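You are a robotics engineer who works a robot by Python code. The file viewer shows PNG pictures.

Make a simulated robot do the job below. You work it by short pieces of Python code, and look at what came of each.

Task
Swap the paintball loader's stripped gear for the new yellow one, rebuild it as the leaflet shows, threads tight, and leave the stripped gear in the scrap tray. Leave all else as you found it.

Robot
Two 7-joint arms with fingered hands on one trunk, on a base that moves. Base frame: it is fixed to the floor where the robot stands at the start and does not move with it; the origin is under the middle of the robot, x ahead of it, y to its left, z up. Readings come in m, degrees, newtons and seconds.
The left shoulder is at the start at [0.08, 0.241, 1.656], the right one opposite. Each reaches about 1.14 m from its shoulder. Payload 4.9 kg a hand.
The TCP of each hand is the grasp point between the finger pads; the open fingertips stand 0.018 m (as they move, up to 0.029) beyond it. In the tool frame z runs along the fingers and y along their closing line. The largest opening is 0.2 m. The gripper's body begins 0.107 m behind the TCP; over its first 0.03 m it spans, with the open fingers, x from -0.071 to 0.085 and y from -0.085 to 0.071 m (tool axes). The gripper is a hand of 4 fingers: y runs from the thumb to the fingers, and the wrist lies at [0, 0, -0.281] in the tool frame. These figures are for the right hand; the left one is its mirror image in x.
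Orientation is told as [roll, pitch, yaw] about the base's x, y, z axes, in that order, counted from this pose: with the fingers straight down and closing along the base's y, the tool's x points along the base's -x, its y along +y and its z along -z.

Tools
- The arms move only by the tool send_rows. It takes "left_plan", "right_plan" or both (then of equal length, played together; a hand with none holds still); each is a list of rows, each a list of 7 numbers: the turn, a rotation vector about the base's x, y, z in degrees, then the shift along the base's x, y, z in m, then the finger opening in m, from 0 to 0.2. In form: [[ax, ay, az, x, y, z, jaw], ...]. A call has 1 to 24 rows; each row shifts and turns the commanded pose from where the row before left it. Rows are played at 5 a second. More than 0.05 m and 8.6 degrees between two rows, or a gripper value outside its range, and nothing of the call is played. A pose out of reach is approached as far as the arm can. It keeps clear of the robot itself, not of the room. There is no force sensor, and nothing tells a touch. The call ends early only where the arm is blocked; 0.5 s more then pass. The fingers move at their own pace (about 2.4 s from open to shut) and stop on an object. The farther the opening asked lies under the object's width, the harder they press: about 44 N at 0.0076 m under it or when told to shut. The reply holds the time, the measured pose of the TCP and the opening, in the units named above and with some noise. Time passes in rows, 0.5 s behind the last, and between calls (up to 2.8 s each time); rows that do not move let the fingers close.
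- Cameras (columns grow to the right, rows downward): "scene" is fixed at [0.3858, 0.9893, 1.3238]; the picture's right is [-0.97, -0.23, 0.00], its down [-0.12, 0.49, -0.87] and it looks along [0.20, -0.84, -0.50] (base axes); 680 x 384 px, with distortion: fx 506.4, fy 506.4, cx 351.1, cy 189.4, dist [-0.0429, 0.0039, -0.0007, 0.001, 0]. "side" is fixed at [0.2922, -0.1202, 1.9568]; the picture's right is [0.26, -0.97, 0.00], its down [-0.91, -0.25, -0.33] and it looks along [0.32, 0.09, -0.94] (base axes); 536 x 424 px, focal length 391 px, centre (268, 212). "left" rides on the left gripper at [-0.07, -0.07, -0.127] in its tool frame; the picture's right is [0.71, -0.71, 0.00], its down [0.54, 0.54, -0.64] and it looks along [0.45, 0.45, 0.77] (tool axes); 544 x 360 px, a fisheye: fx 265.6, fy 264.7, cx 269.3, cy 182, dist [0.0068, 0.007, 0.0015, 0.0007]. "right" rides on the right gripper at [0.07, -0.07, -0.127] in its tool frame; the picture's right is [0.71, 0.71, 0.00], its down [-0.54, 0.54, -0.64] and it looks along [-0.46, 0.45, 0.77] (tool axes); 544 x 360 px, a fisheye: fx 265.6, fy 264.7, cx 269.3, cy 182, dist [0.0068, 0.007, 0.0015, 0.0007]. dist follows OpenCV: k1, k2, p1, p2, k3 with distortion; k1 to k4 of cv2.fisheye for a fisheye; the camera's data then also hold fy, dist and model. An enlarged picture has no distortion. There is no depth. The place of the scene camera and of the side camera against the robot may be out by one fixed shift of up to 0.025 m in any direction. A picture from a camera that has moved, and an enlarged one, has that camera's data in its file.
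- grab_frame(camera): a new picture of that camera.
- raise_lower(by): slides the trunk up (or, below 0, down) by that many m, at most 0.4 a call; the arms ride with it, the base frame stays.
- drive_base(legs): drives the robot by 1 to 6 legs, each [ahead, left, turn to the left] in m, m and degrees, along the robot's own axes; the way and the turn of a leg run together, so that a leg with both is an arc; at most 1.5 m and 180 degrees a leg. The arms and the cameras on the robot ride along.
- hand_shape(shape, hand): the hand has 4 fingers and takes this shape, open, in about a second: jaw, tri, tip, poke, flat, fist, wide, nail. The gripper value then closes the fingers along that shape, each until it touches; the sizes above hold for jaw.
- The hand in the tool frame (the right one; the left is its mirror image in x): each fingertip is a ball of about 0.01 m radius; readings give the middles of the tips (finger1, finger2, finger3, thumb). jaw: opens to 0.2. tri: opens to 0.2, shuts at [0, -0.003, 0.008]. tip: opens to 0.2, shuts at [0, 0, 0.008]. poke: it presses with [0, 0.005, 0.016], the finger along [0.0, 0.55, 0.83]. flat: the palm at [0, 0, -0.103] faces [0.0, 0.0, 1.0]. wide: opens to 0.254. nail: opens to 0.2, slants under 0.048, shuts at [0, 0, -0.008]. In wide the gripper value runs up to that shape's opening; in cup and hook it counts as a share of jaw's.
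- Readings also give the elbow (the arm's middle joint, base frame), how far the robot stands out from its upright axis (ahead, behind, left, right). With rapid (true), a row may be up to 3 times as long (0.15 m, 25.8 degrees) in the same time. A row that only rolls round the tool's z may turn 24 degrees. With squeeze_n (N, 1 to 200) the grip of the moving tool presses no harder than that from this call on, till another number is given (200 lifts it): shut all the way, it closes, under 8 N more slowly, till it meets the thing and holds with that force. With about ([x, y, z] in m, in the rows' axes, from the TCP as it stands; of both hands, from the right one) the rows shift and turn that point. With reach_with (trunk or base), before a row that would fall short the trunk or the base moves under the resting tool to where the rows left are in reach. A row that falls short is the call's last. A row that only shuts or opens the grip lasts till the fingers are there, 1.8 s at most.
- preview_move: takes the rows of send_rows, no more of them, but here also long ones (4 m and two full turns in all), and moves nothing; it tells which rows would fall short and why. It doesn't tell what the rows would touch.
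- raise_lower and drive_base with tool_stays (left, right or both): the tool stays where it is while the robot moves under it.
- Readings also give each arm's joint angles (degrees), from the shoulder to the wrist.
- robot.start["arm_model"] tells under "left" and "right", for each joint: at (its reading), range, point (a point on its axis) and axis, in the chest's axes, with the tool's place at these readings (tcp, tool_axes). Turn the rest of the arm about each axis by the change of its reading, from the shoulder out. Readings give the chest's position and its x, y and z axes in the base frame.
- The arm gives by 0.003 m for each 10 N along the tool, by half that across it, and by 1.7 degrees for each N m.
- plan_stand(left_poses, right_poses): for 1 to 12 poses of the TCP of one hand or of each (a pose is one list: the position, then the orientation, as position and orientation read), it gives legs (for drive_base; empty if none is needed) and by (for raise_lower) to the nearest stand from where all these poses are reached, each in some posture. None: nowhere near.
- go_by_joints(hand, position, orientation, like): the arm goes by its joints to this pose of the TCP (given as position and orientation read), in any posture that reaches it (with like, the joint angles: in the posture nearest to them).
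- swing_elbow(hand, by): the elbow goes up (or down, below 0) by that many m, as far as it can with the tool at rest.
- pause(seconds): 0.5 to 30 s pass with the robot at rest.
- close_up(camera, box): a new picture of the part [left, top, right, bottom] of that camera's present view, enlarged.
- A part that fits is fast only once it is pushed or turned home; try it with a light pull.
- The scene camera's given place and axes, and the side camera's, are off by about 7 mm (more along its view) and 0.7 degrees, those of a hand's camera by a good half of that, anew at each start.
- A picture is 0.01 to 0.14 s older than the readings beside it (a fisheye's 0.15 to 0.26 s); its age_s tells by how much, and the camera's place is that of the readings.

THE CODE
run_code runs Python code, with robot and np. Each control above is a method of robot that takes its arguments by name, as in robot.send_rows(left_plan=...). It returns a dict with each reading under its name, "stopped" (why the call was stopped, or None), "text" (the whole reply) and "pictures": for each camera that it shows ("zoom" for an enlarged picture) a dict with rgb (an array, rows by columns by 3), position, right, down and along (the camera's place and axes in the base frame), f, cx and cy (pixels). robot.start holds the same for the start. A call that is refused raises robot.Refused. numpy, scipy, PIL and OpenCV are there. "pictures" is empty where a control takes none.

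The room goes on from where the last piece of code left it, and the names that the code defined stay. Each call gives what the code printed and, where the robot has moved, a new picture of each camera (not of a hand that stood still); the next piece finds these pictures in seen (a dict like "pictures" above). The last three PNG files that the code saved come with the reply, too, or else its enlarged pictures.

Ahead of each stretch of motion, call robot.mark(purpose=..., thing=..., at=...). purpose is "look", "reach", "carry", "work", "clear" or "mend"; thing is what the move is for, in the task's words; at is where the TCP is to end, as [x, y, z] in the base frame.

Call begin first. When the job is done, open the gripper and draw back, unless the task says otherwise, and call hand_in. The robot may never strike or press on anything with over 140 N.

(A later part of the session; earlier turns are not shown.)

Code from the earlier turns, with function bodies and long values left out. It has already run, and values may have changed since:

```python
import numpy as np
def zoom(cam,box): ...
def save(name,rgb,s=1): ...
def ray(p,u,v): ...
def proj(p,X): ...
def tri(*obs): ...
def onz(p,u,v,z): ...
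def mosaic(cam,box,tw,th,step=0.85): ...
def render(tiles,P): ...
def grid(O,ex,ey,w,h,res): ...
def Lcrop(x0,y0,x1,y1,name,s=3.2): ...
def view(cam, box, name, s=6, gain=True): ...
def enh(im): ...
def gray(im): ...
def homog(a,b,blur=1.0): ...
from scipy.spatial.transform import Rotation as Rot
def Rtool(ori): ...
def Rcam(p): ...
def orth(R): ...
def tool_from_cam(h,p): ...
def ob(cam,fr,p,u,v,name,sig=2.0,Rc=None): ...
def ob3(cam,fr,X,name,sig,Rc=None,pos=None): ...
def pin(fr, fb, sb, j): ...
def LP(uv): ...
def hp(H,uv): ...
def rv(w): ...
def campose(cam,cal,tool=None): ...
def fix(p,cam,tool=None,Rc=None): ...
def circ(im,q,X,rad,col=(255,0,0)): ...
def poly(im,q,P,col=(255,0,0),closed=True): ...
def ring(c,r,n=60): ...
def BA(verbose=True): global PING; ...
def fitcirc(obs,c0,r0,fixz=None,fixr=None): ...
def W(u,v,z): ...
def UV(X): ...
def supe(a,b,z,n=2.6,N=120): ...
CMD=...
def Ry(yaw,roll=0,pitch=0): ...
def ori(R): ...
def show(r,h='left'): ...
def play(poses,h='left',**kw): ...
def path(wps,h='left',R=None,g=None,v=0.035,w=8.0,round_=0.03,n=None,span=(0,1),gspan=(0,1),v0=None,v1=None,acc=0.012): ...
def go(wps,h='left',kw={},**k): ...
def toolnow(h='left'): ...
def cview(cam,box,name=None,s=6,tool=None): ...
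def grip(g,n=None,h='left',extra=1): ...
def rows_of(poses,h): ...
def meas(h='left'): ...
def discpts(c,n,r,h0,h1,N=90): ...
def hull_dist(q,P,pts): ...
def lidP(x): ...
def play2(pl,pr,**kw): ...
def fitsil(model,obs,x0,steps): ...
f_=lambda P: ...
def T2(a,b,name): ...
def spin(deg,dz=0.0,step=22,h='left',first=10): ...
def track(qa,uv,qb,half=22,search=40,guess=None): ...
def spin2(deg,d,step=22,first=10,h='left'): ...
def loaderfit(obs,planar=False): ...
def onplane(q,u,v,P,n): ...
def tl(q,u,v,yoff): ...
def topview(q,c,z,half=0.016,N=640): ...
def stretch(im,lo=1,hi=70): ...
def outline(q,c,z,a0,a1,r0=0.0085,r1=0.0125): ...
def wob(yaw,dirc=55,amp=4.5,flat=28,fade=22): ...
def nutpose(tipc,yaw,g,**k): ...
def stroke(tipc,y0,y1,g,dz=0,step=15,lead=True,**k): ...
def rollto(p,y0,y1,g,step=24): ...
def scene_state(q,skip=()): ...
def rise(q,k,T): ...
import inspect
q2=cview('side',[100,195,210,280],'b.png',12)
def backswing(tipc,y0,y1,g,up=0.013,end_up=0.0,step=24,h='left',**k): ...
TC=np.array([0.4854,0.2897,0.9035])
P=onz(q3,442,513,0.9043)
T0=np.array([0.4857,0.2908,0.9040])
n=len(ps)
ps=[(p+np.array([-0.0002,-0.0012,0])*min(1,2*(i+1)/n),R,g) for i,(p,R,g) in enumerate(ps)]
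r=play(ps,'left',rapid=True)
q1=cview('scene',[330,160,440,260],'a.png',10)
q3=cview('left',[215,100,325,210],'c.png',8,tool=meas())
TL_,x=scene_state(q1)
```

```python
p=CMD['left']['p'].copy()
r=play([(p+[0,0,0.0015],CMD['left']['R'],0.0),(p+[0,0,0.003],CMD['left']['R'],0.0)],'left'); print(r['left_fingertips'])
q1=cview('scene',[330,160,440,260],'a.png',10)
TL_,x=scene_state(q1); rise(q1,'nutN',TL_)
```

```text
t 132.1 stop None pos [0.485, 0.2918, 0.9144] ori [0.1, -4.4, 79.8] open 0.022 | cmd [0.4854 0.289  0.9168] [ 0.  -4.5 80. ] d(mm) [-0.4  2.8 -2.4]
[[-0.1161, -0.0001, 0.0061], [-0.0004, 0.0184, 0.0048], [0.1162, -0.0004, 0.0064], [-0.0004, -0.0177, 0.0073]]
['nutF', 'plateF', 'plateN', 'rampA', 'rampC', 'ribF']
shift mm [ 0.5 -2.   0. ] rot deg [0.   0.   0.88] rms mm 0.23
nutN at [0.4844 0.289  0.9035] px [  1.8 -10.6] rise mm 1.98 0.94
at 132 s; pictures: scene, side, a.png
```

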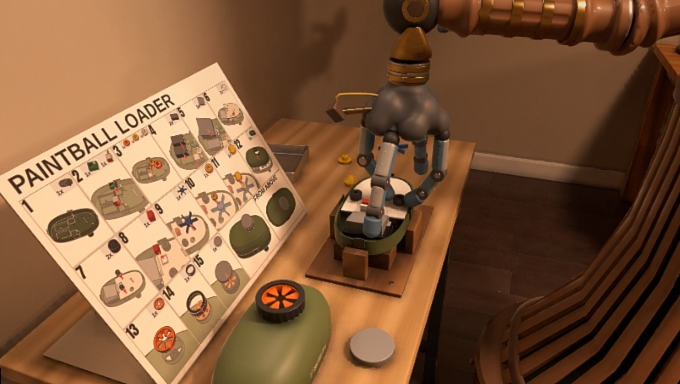

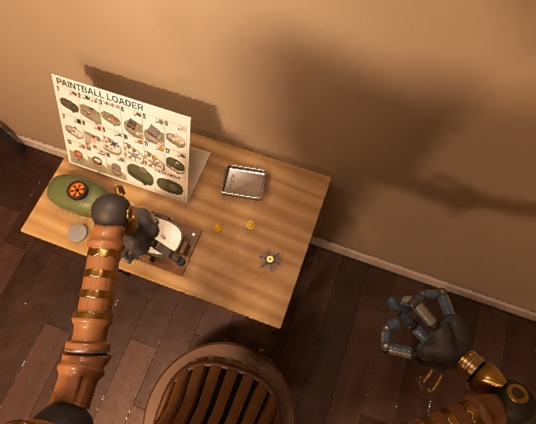

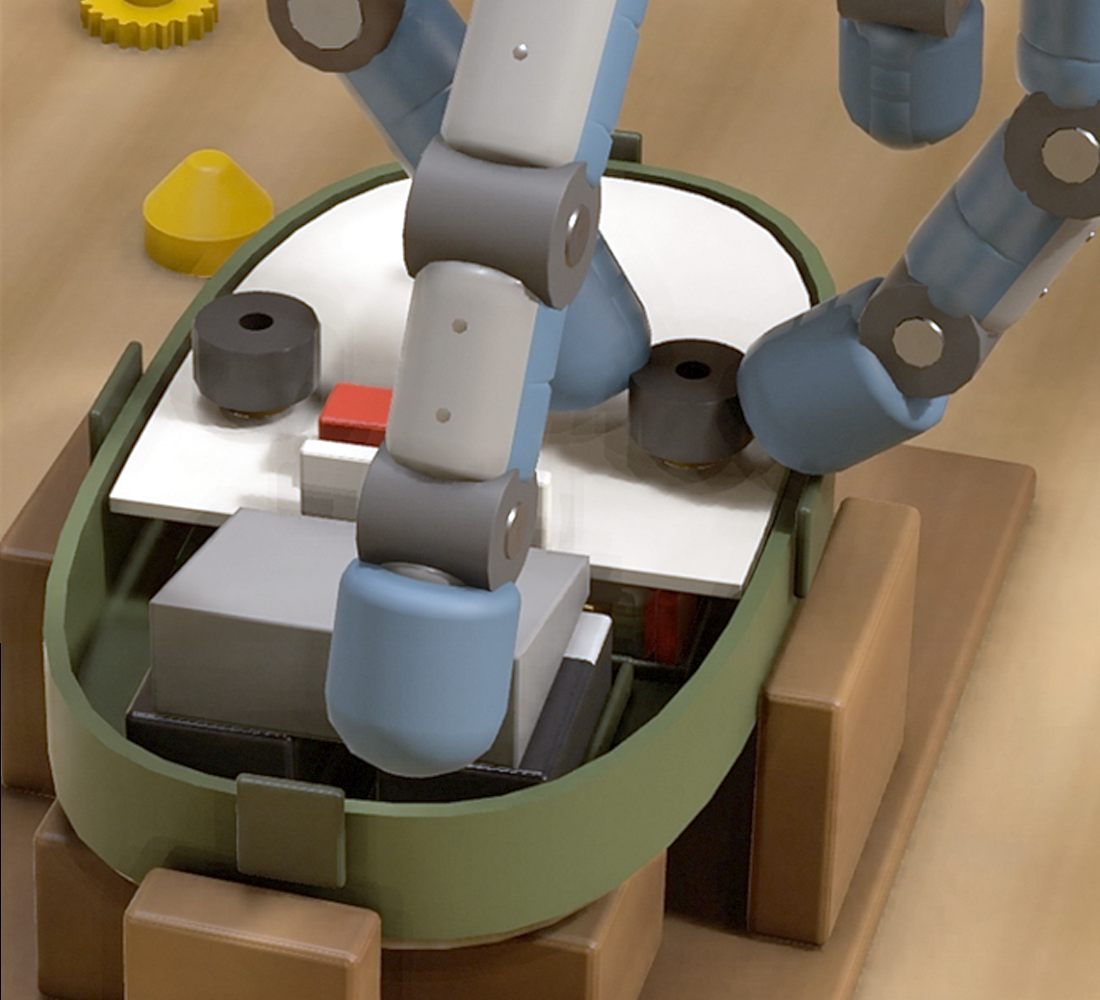

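```python
def unscrew_cycle(T0,y_from,y0=-245,y1=80,drift=(-0.0002,-0.0012,0),dz=0.0018,pre=[],thing='near thumb nut',up=0.013,**k):
    robot.mark(purpose='reach',thing=thing,at=[float(x) for x in T0+[0,0,0.008]])
    if pre:
        keep=dict(CMD['left']); CMD['left'].update(p=pre[-1][0],R=pre[-1][1])
    ps=backswing(T0,y_from,y0,0.027,up=up,**k)
    if pre: CMD['left'].update(keep)
    r=play(pre+ps+[nutpose(T0,y0,0.0,**k)],'left',rapid=True)
    if r['stopped']: return r
    print(r['left_fingertips'])
    robot.mark(purpose='work',thing=thing,at=[float(x) for x in T0+[0,0,0.008+dz]])
    ps=stroke(T0,y0,y1,0.0,dz=dz,step=18,**k); n=len(ps)
    ps=[(p+np.array(drift)*min(1,2*(i+1)/n),R,g) for i,(p,R,g) in enumerate(ps)]
    r=play(ps,'left',rapid=True); print(r['left_fingertips'],r['left_joint angles']); return r
pre=[(CMD['left']['p']-[0,0,0.003],CMD['left']['R'],0.0)]
r=unscrew_cycle(np.array([0.4857,0.2906,0.9042]),80,pre=pre,dz=0.002)
q1=cview('scene',[330,160,440,260],'a.png',10)
q3=cview('left',[215,100,325,210],'c.png',8,tool=meas())
TL_,x=scene_state(q1); rise(q1,'nutN',TL_)
```

```text
t 138.0 stop None pos [0.4843, 0.2937, 0.9118] ori [0.2, -0.2, 115.1] open 0.0191 | cmd [0.4857 0.2906 0.9122] [  0.   0. 115.] d(mm) [-1.4  3.1 -0.4]
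[[-0.1323, -0.0006, -0.0016], [0.0003, 0.0171, 0.0064], [0.1309, -0.0004, -0.0014], [-0.0004, -0.0177, 0.0073]]
t 142.5 stop None pos [0.4836, 0.2927, 0.9136] ori [0.0, -4.5, 80.4] open 0.0187 | cmd [0.4854 0.2888 0.9142] [ 0.  -4.5 80. ] d(mm) [-1.8  3.9 -0.6]
[[-0.1263, 0.001, 0.0024], [0.0009, 0.0177, 0.0072], [0.1151, 0.0005, 0.0072], [-0.0004, -0.0177, 0.0073]] [54.6, -10.6, -42.3, 101.2, -11.2, -91.4, 157.2]
['nutF', 'plateF', 'plateN', 'rampA', 'rampC', 'ribF']
shift mm [-0.  -1.1  0. ] rot deg [0.   0.   0.04] rms mm 0.04
nutN at [0.4838 0.2904 0.9035] px [  1.  -11.6] rise mm 2.15 0.94
at 143 s; pictures: scene, left, side, a.png, c.png
```

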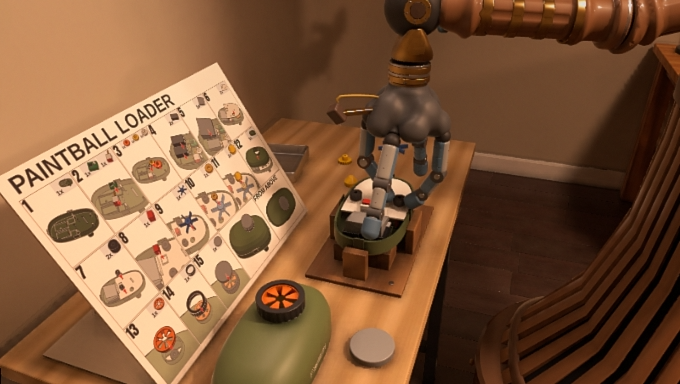

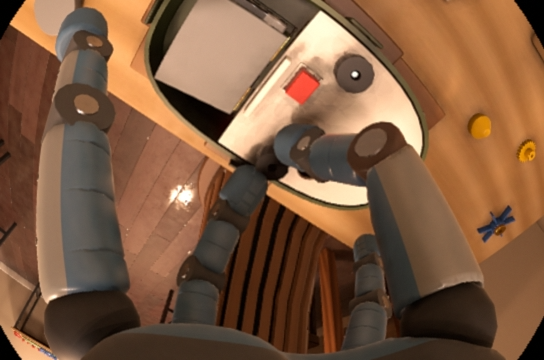

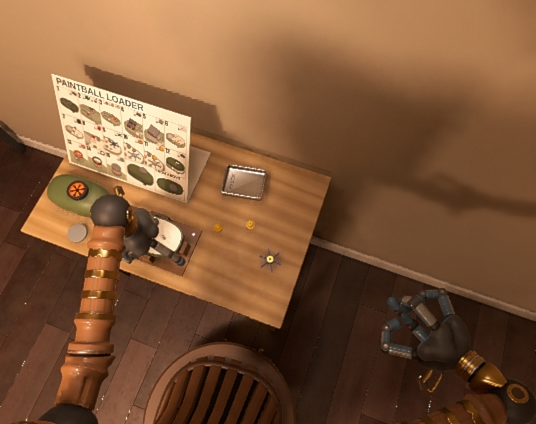

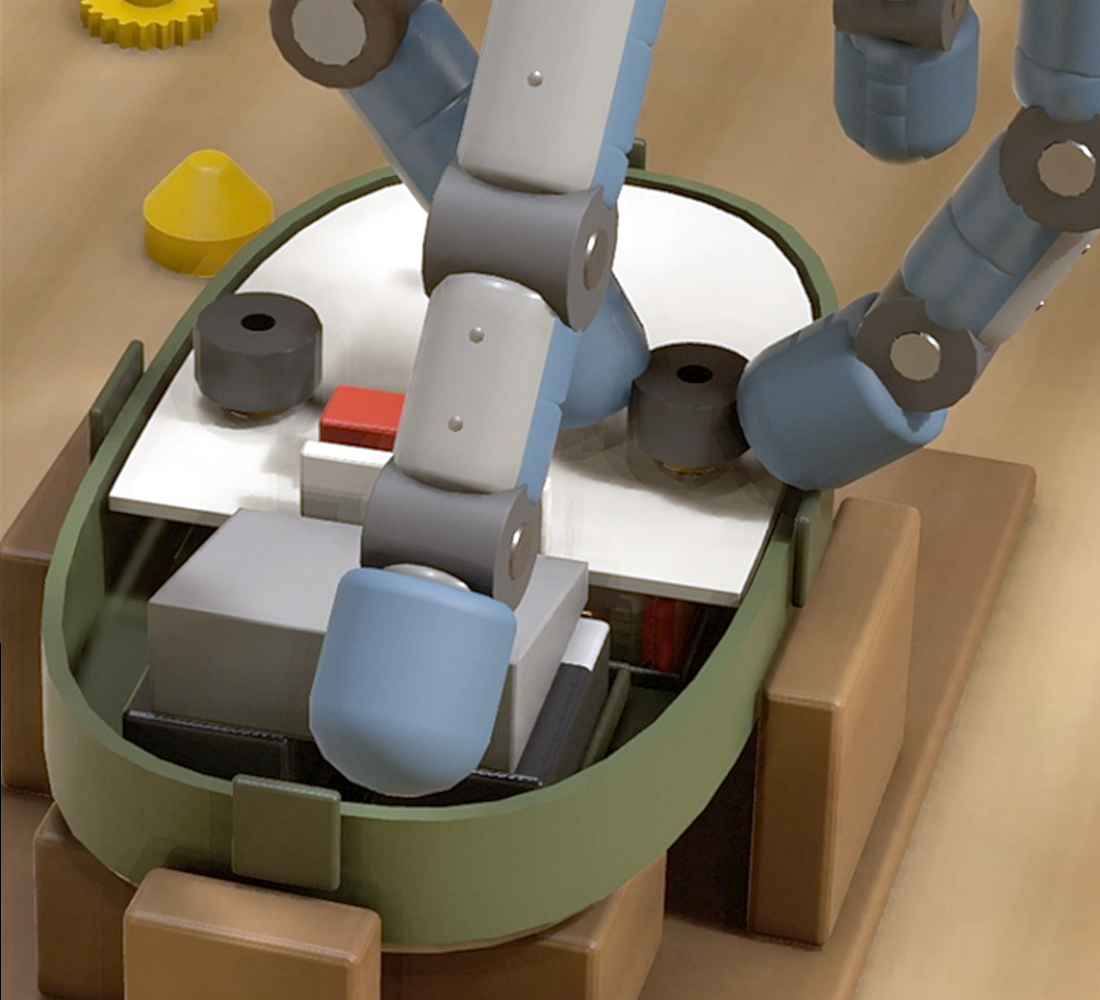

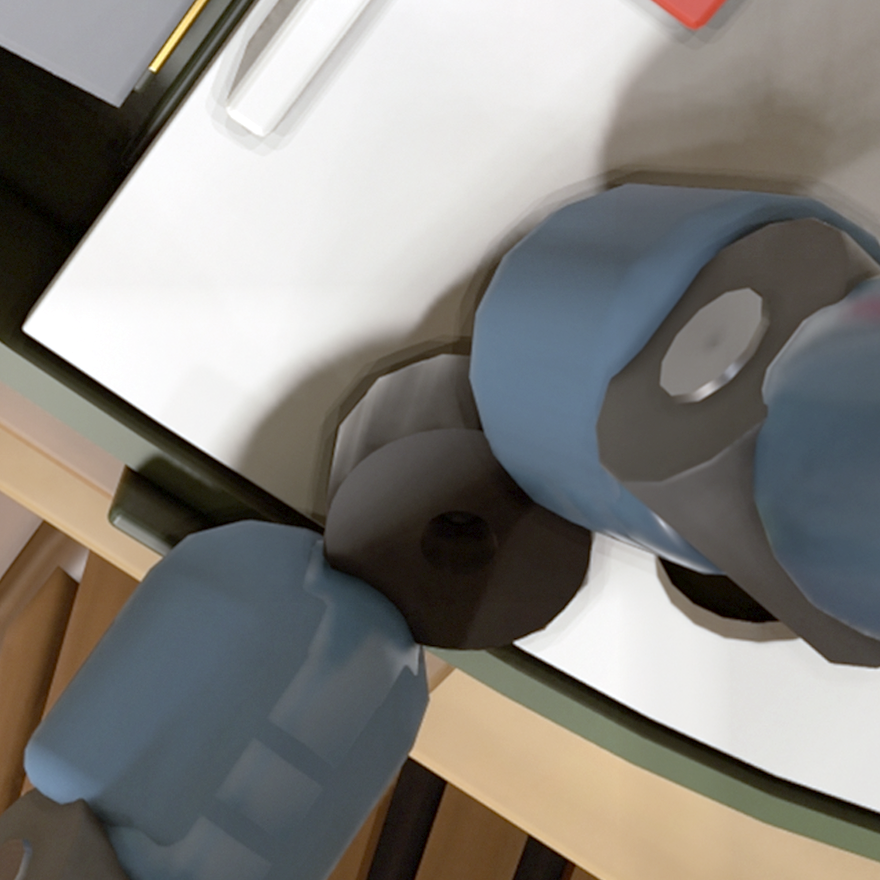

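```python
p=CMD['left']['p'].copy()
r=play([(p+[0,0,0.0025],CMD['left']['R'],0.0)],'left'); print(r['left_fingertips'])
q1=cview('scene',[330,160,440,260],'a.png',10)
TL_,x=scene_state(q1); rise(q1,'nutN',TL_)
```

```text
t 143.2 stop None pos [0.4841, 0.2927, 0.9155] ori [0.2, -4.5, 80.3] open 0.0186 | cmd [0.4854 0.2888 0.9167] [ 0.  -4.5 80. ] d(mm) [-1.3  3.9 -1.2]
[[-0.132, -0.0004, -0.0014], [0.0012, 0.0183, 0.0075], [0.1256, -0.0003, 0.001], [-0.0004, -0.0179, 0.0073]]
['nutF', 'plateF', 'plateN', 'rampA', 'rampB', 'rampC', 'ribF', 'ribN']
shift mm [-0.2 -1.2  0. ] rot deg [0.   0.   0.13] rms mm 0.07
nutN at [0.4836 0.2903 0.9035] px [  0.6 -12. ] rise mm 2.23 0.93
at 143 s; pictures: scene, side, a.png
```

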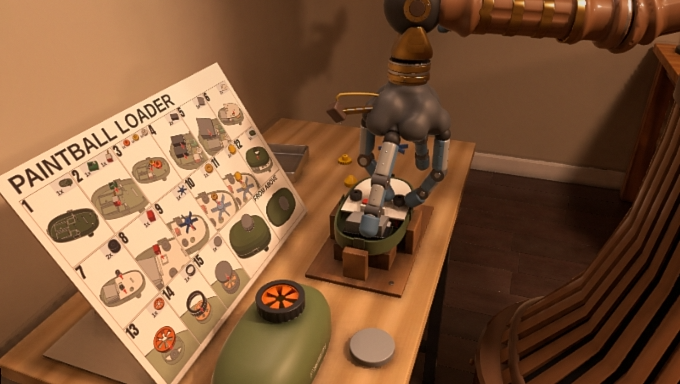

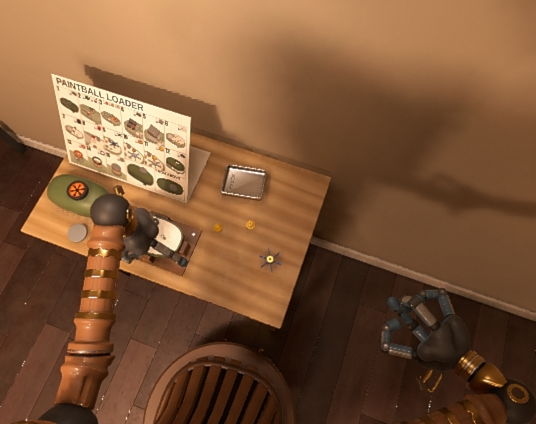

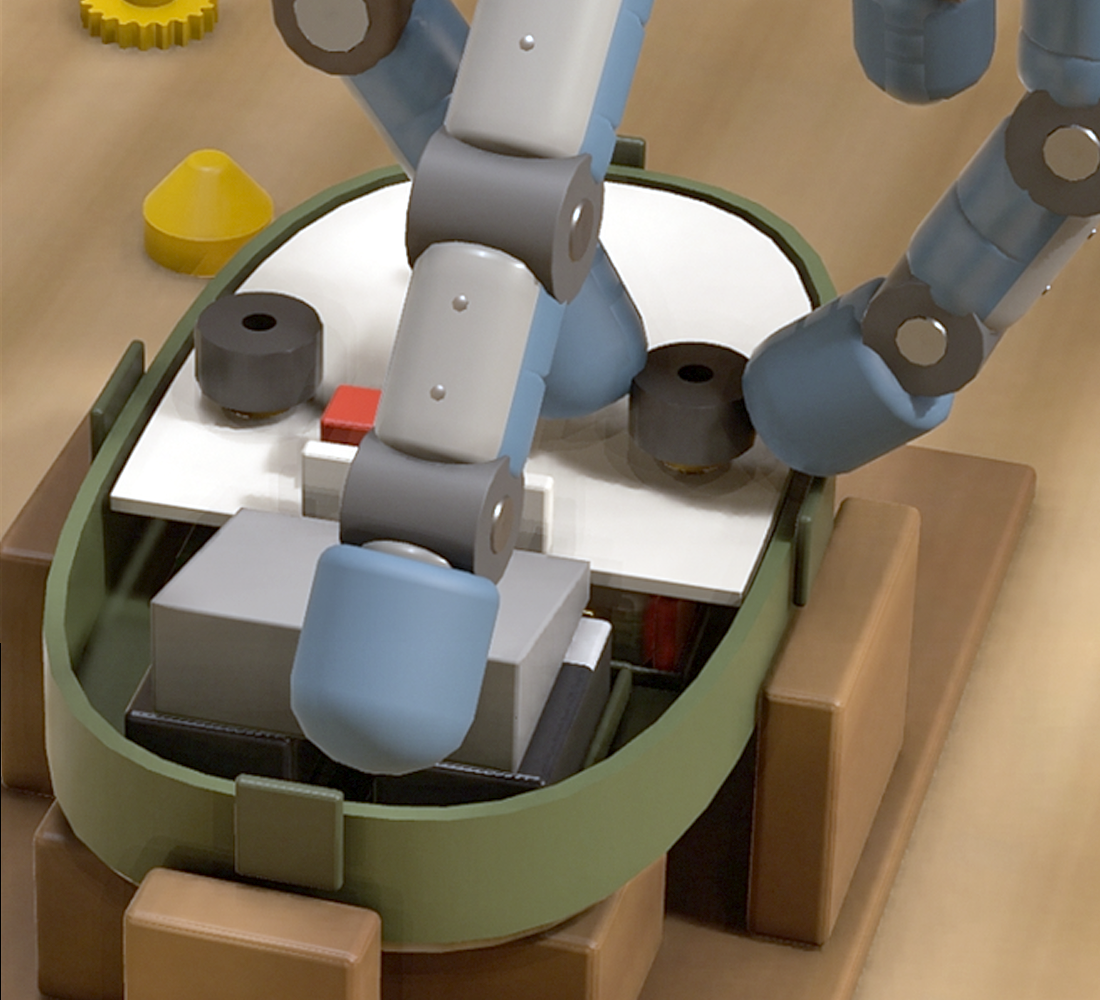

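```python
r=unscrew_cycle(np.array([0.4855,0.2898,0.9040]),80,dz=0.0025,drift=(0,-0.001,0))
q1=cview('scene',[330,160,440,260],'a.png',10)
q3=cview('left',[215,100,325,210],'c.png',8,tool=meas())
TL_,x=scene_state(q1); rise(q1,'nutN',TL_)
```

```text
t 149.1 stop None pos [0.4836, 0.2933, 0.9111] ori [0.0, -0.1, 115.1] open 0.0184 | cmd [0.4855 0.2898 0.912 ] [  0.   0. 115.] d(mm) [-1.9  3.5 -0.9]
[[-0.1331, -0.0005, -0.0038], [0.0004, 0.0169, 0.0063], [0.131, -0.0001, 0.0], [0.0004, -0.0166, 0.0069]]
t 153.6 stop None pos [0.4838, 0.2914, 0.9134] ori [0.2, -4.5, 80.5] open 0.0184 | cmd [0.4854 0.2882 0.9145] [ 0.  -4.5 80. ] d(mm) [-1.6  3.2 -1.1]
[[-0.1164, 0.0001, 0.007], [0.0004, 0.0169, 0.0063], [0.1159, -0.0001, 0.0057], [0.0004, -0.0166, 0.0069]] [61.8, -11.9, -47.9, 101.1, -12.9, -91.2, 155.4]
['nutF', 'plateF', 'plateN', 'rampA', 'rampC', 'ribF']
shift mm [-0.2 -1.7  0. ] rot deg [0.   0.   0.37] rms mm 0.05
nutN at [0.4836 0.2897 0.9035] px [  1.2 -15.4] rise mm 2.86 0.94
at 154 s; pictures: scene, side, a.png, c.png
```

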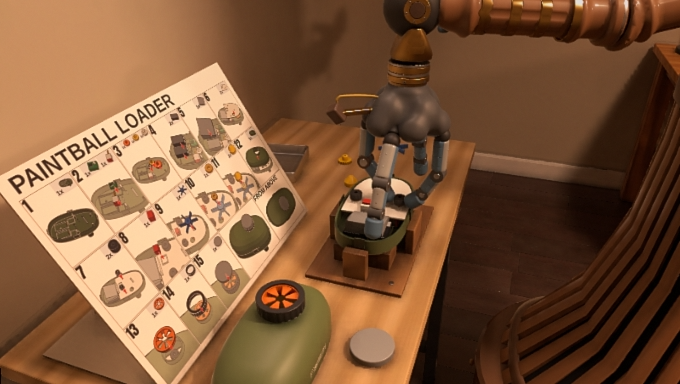

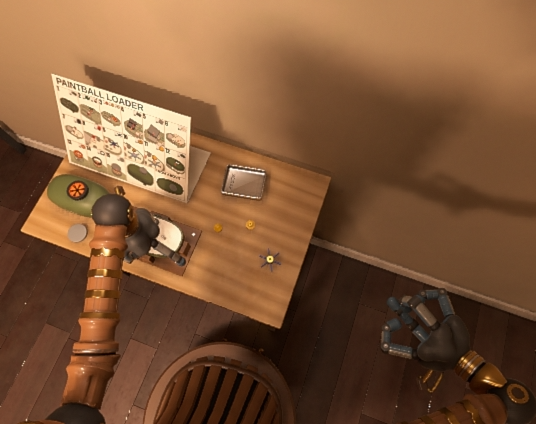

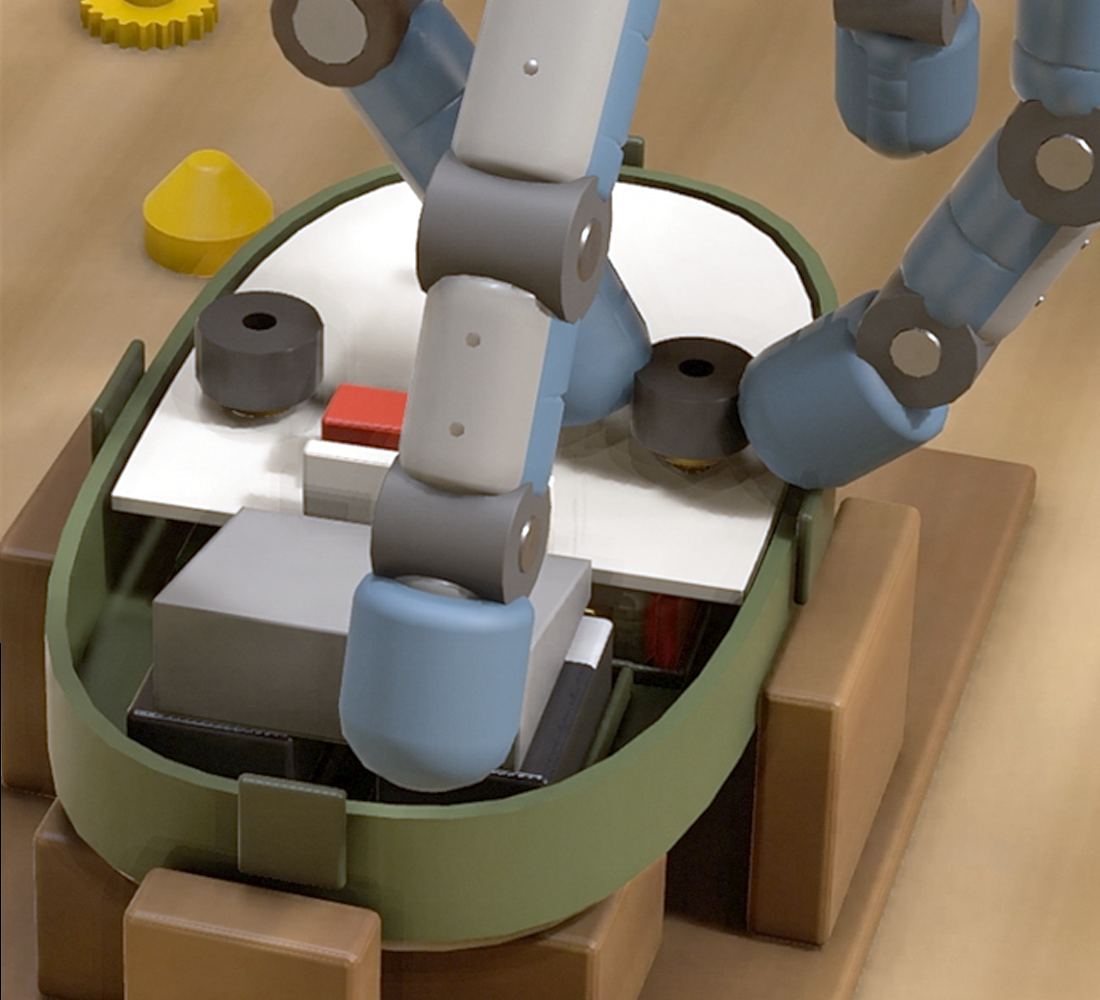

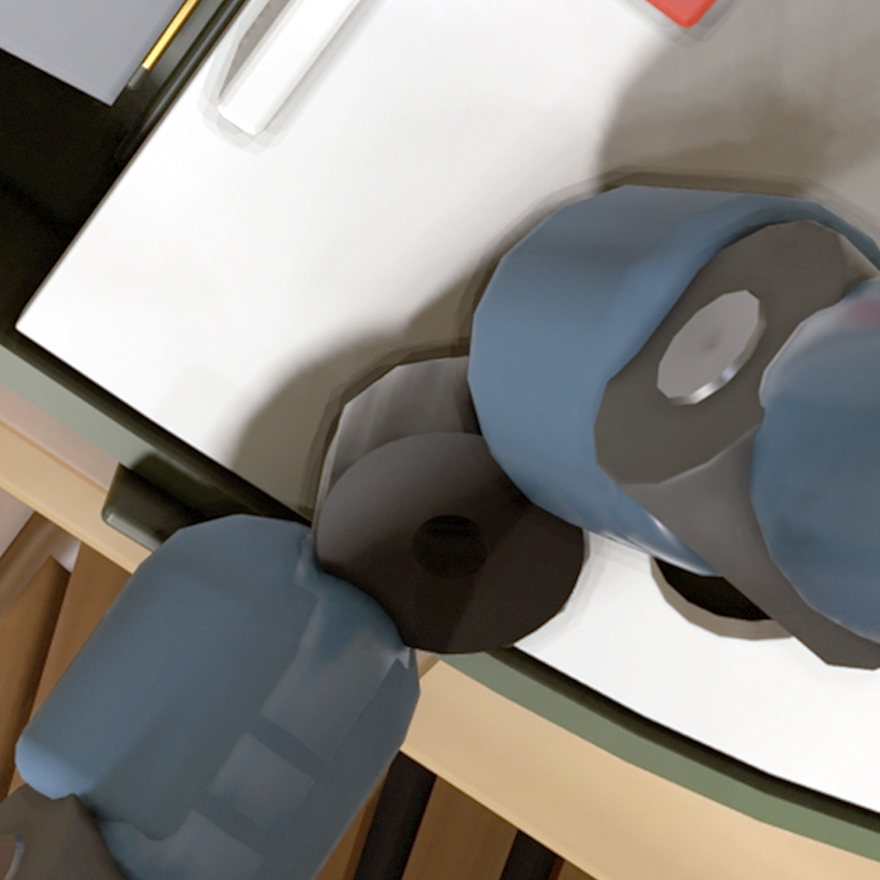

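```python
r=unscrew_cycle(np.array([0.4855,0.2895,0.9045]),80,dz=0.0025,drift=(0,-0.0003,0))
q1=cview('scene',[330,160,440,260],'a.png',10)
TL_,x=scene_state(q1); rise(q1,'nutN',TL_); print(r['left_elbow'])
```

```text
t 159.4 stop None pos [0.4841, 0.2923, 0.9107] ori [0.0, -0.2, 115.1] open 0.0177 | cmd [0.4855 0.2895 0.9125] [  0.   0. 115.] d(mm) [-1.4  2.8 -1.8]
[[-0.1346, -0.0003, -0.003], [0.0006, 0.0181, 0.0073], [0.1332, -0.0004, -0.003], [-0.0004, -0.0168, 0.0089]]
t 163.9 stop None pos [0.4845, 0.2899, 0.913] ori [0.2, -4.4, 80.3] open 0.0168 | cmd [0.4854 0.2886 0.915 ] [ 0.  -4.5 80. ] d(mm) [-0.9  1.3 -2. ]
[[-0.1142, -0.0005, 0.0065], [0.0, 0.017, 0.0067], [0.1155, -0.0002, 0.0058], [-0.0004, -0.0168, 0.0089]] [67.0, -13.0, -51.4, 101.0, -14.1, -90.8, 153.4]
['nutF', 'plateF', 'plateN', 'rampA', 'rampC', 'ribF']
shift mm [-0.3 -1.6  0. ] rot deg [ 0.    0.   -0.13] rms mm 0.05
nutN at [0.4834 0.29   0.9035] px [ -1.1 -25. ] rise mm 4.63 0.81
[0.0808, 0.1572, 1.2133]
at 164 s; pictures: scene, side, a.png
```

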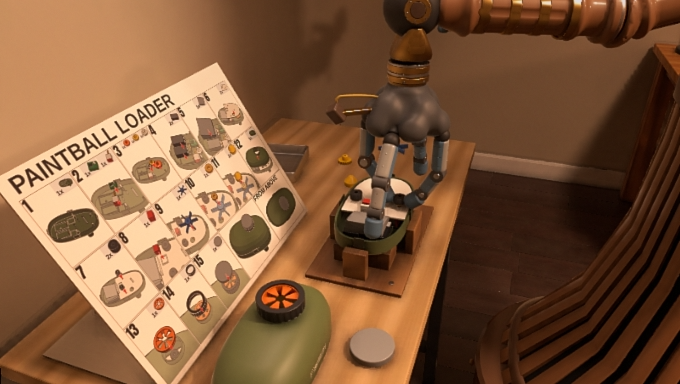

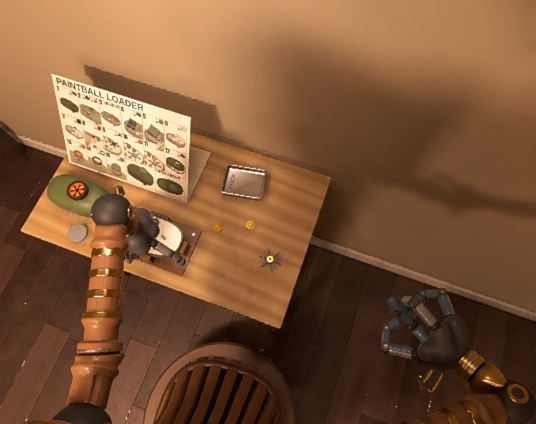

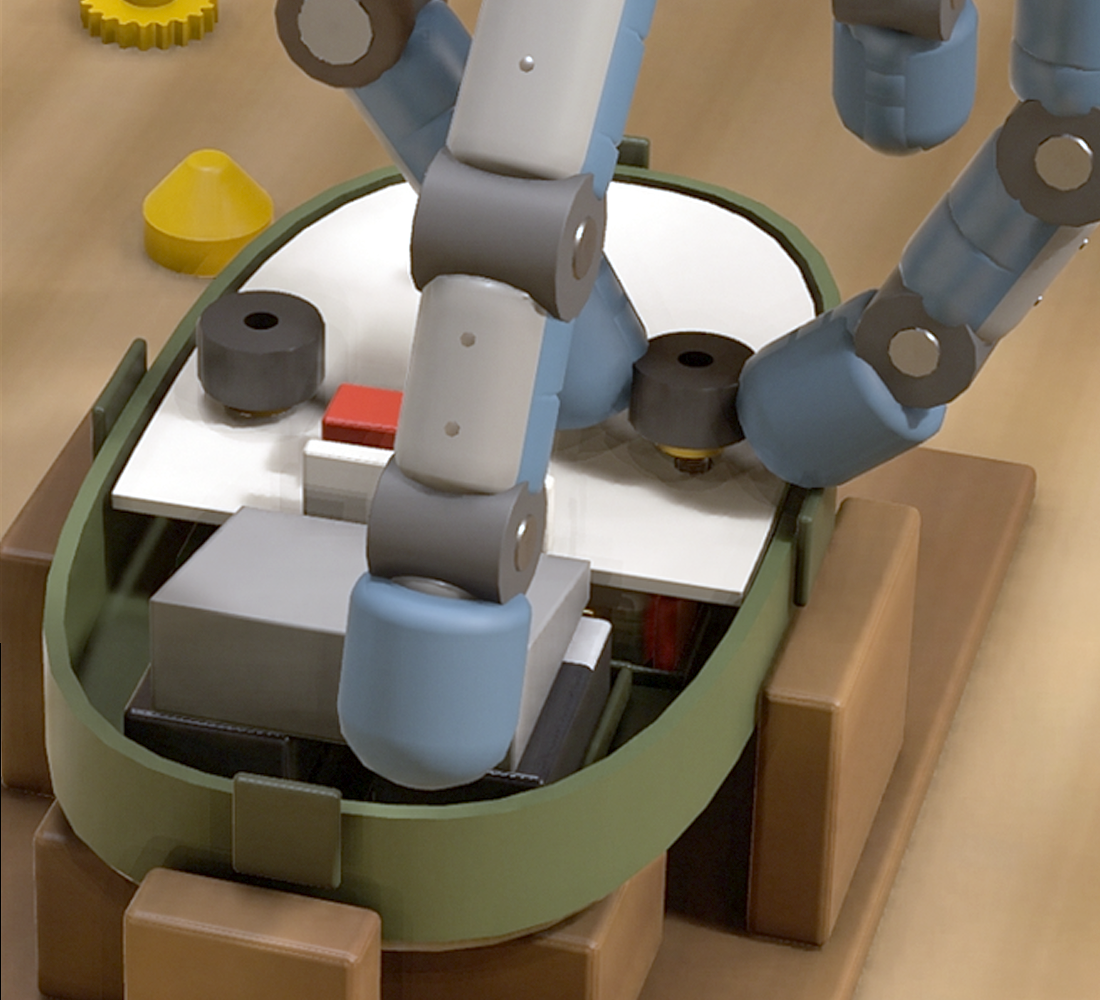

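```python
q3=cview('left',[215,100,325,210],'b.png',8,tool=meas())
robot.mark(purpose='carry',thing='near thumb nut',at=[0.46,-0.03,0.84])
p=CMD['left']['p'].copy(); R=CMD['left']['R']
r=play([(p+[0,0,z],R,0.0) for z in (0.002,0.005,0.009,0.014,0.02)],'left'); print(r['left_fingertips'])
q1=cview('scene',[330,160,440,260],'a.png',10)
q3=cview('left',[215,100,325,210],'c.png',8,tool=meas())
TL_,x=scene_state(q1)
```

```text
t 165.3 stop None pos [0.4846, 0.2907, 0.9336] ori [0.1, -4.2, 79.9] open 0.0173 | cmd [0.4854 0.2886 0.935 ] [ 0.  -4.5 80. ] d(mm) [-0.8  2.1 -1.4]
[[-0.128, -0.0001, -0.0003], [0.0, 0.017, 0.0067], [0.1269, 0.0005, -0.0001], [-0.0005, -0.0177, 0.0074]]
['nutF', 'plateF', 'plateN', 'rampA', 'rampB', 'rampC', 'ribN']
shift mm [-0.3 -1.5  0. ] rot deg [ 0.    0.   -0.12] rms mm 0.09
at 165 s; pictures: scene, left, side, b.png, a.png, c.png
```

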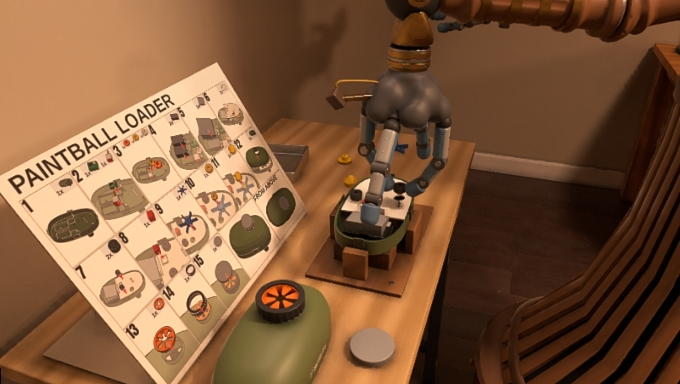

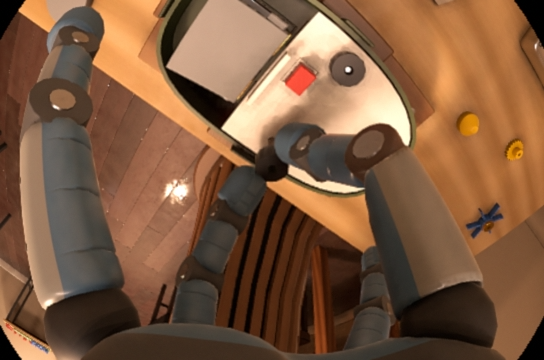

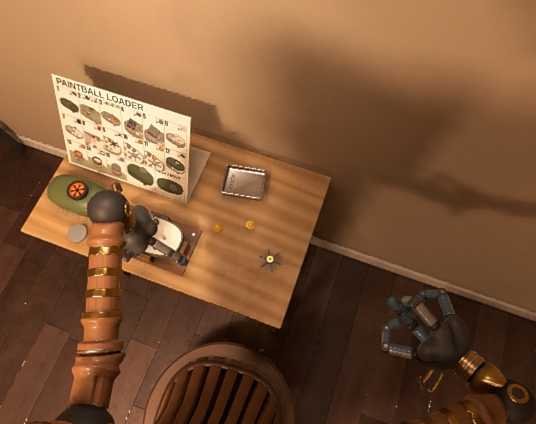

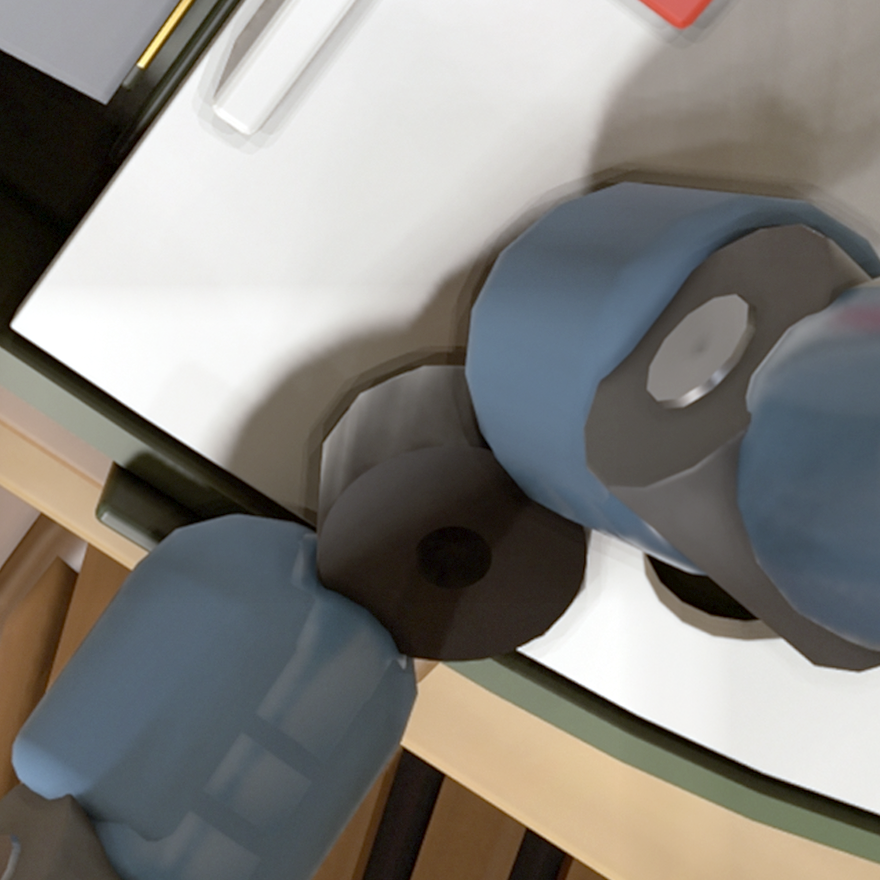

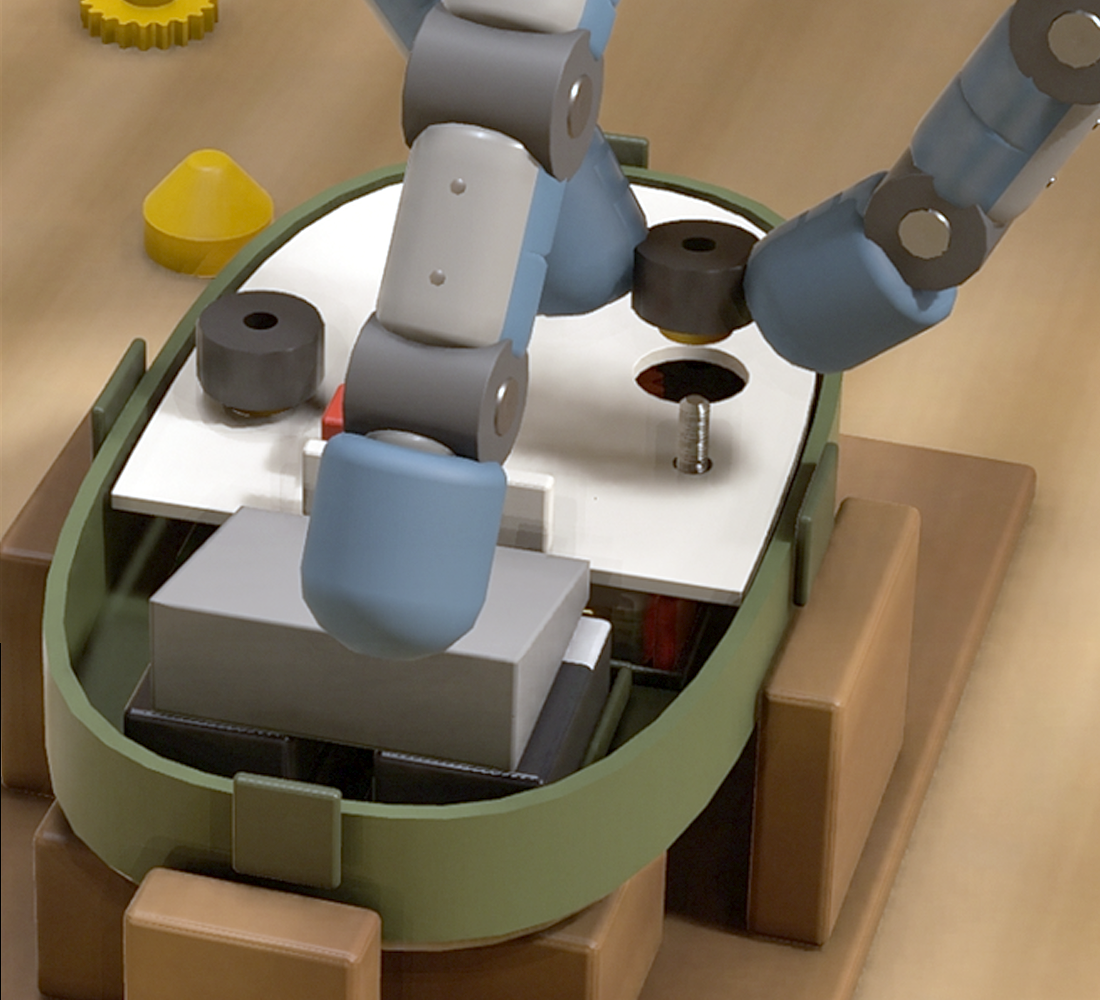

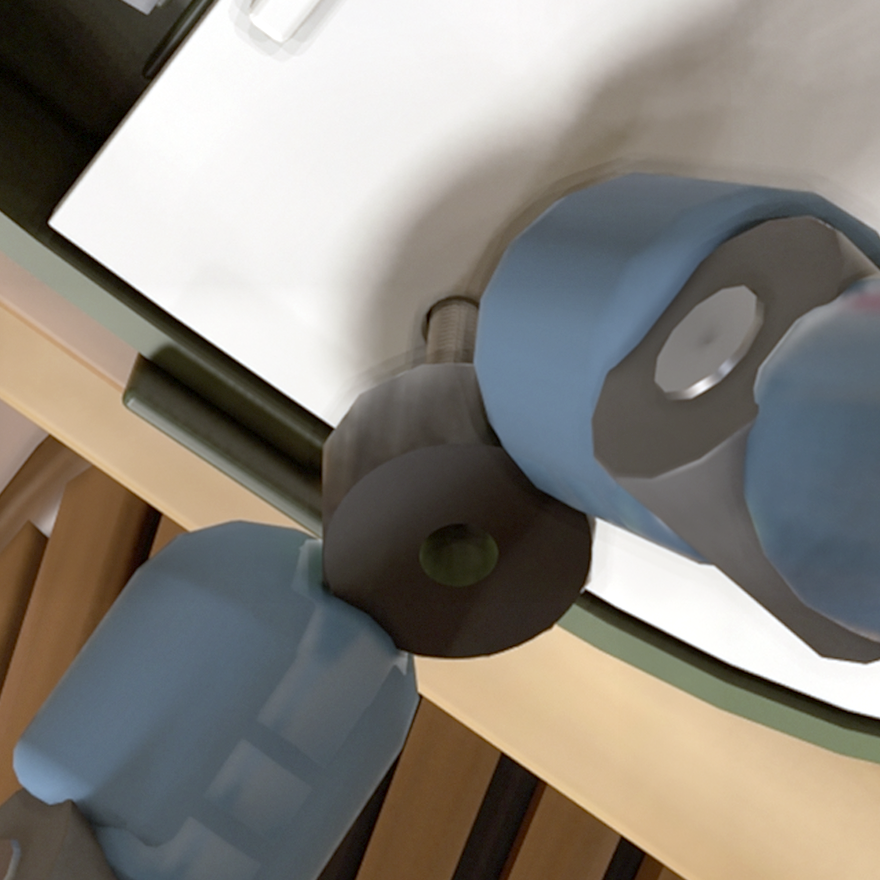

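```python
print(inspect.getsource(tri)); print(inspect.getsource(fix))
Pn=tri([(q1,698,245),(q3,458,553)]); print(Pn, meas()[0])
print('stud top',onz(q1,696,401,0.901),'hole',onz(q1,692,465,0.8895))
for z in (0.8885,0.8895): print(z,'hole hand',onz(q3,455,322,z),onz(q1,692,465,z))
print('base corners',onz(q2,1222,428,0.827),onz(q2,988,975,0.827))
qs=cview('side',[170,140,330,320],'a.png',6)
```

```text
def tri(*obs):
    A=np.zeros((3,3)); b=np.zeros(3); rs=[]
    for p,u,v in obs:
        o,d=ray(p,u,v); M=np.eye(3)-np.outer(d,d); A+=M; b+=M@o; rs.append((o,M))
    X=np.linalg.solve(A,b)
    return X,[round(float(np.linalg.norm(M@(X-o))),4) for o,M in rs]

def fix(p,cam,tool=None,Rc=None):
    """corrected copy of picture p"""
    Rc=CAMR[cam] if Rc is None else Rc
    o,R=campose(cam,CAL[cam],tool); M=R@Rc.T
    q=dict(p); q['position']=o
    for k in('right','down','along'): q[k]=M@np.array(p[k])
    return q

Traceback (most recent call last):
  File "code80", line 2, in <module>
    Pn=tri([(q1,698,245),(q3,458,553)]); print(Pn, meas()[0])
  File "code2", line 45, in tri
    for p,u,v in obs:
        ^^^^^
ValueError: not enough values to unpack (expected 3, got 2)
at 165 s; pictures: none, as the robot has not moved
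```

```python
Pn=tri((q1,698,245),(q3,458,553)); print(Pn, meas()[0])
print('stud top',onz(q1,696,401,0.901),'hole',onz(q1,692,465,0.8895))
print('hole tri',tri((q3,455,322),(q1,692,465)))
print('base corners',onz(q2,1222,428,0.827),onz(q2,988,975,0.827))
qs=cview('side',[170,140,330,320],'a.png',6)
```

```text
(array([0.4844, 0.2893, 0.9283]), [0.0002, 0.0002]) [0.4846 0.2907 0.9336]
stud top [0.4831 0.291  0.901 ] hole [0.4831 0.2918 0.8895]
hole tri (array([0.4828, 0.2905, 0.8891]), [0.0006, 0.0006])
base corners [0.5828 0.1675 0.827 ] [0.4352 0.1789 0.827 ]
at 165 s; pictures: a.png
```

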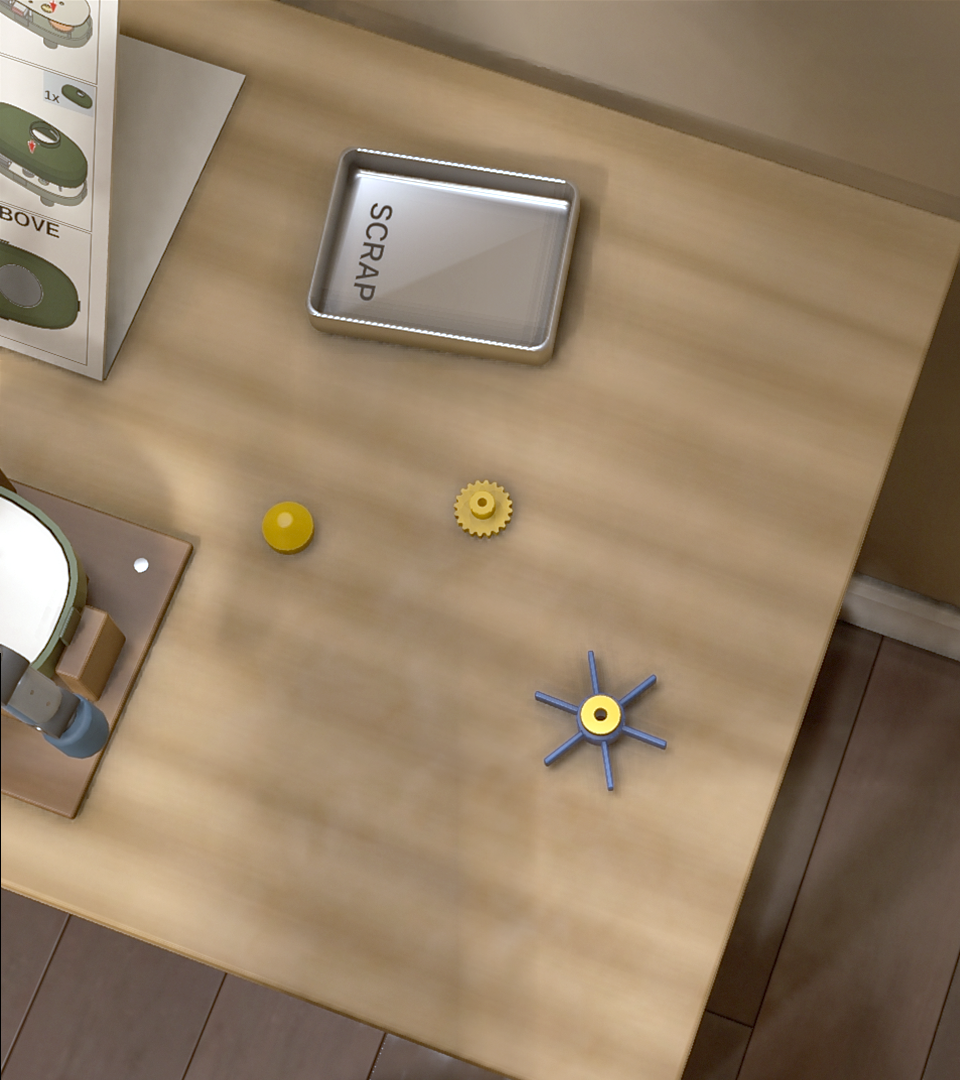

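```python
TRAY=[onz(qs,u,v,0.84) for u,v in((348,148),(578,185),(550,350),(308,312))]; print(np.round(TRAY,4))
NUTN_PUT=np.array([0.452,-0.08,0.8418])
r=go([[0.483,0.27,0.955],[0.462,0.02,0.95],[0.452,-0.08,0.885],NUTN_PUT],R=Ry(-40),v=0.04,w=8.4,span=(0.08,0.9),round_=0.04,v1=0.003)
print(r['left_fingertips'])
q3=cview('left',[215,100,325,210],'c.png',8,tool=meas())
q1=cview('scene',[380,100,460,180],'a.png',10)
```

```text
[[0.8118 0.1526 0.84  ]
 [0.8224 0.028  0.84  ]
 [0.7275 0.0174 0.84  ]
 [0.7155 0.145  0.84  ]]
t 169.4 stop None pos [0.4507, -0.077, 0.8391] ori [0.0, 0.0, -39.6] open 0.0172 | cmd [ 0.452  -0.08    0.8418] [  0.   0. -40.] d(mm) [-1.3  3.  -2.7]
[[-0.1201, -0.0001, 0.0049], [0.0007, 0.0184, 0.0073], [0.1202, 0.0, 0.0046], [-0.0001, -0.017, 0.0078]]
at 169 s; pictures: scene, left, side, c.png, a.png
```

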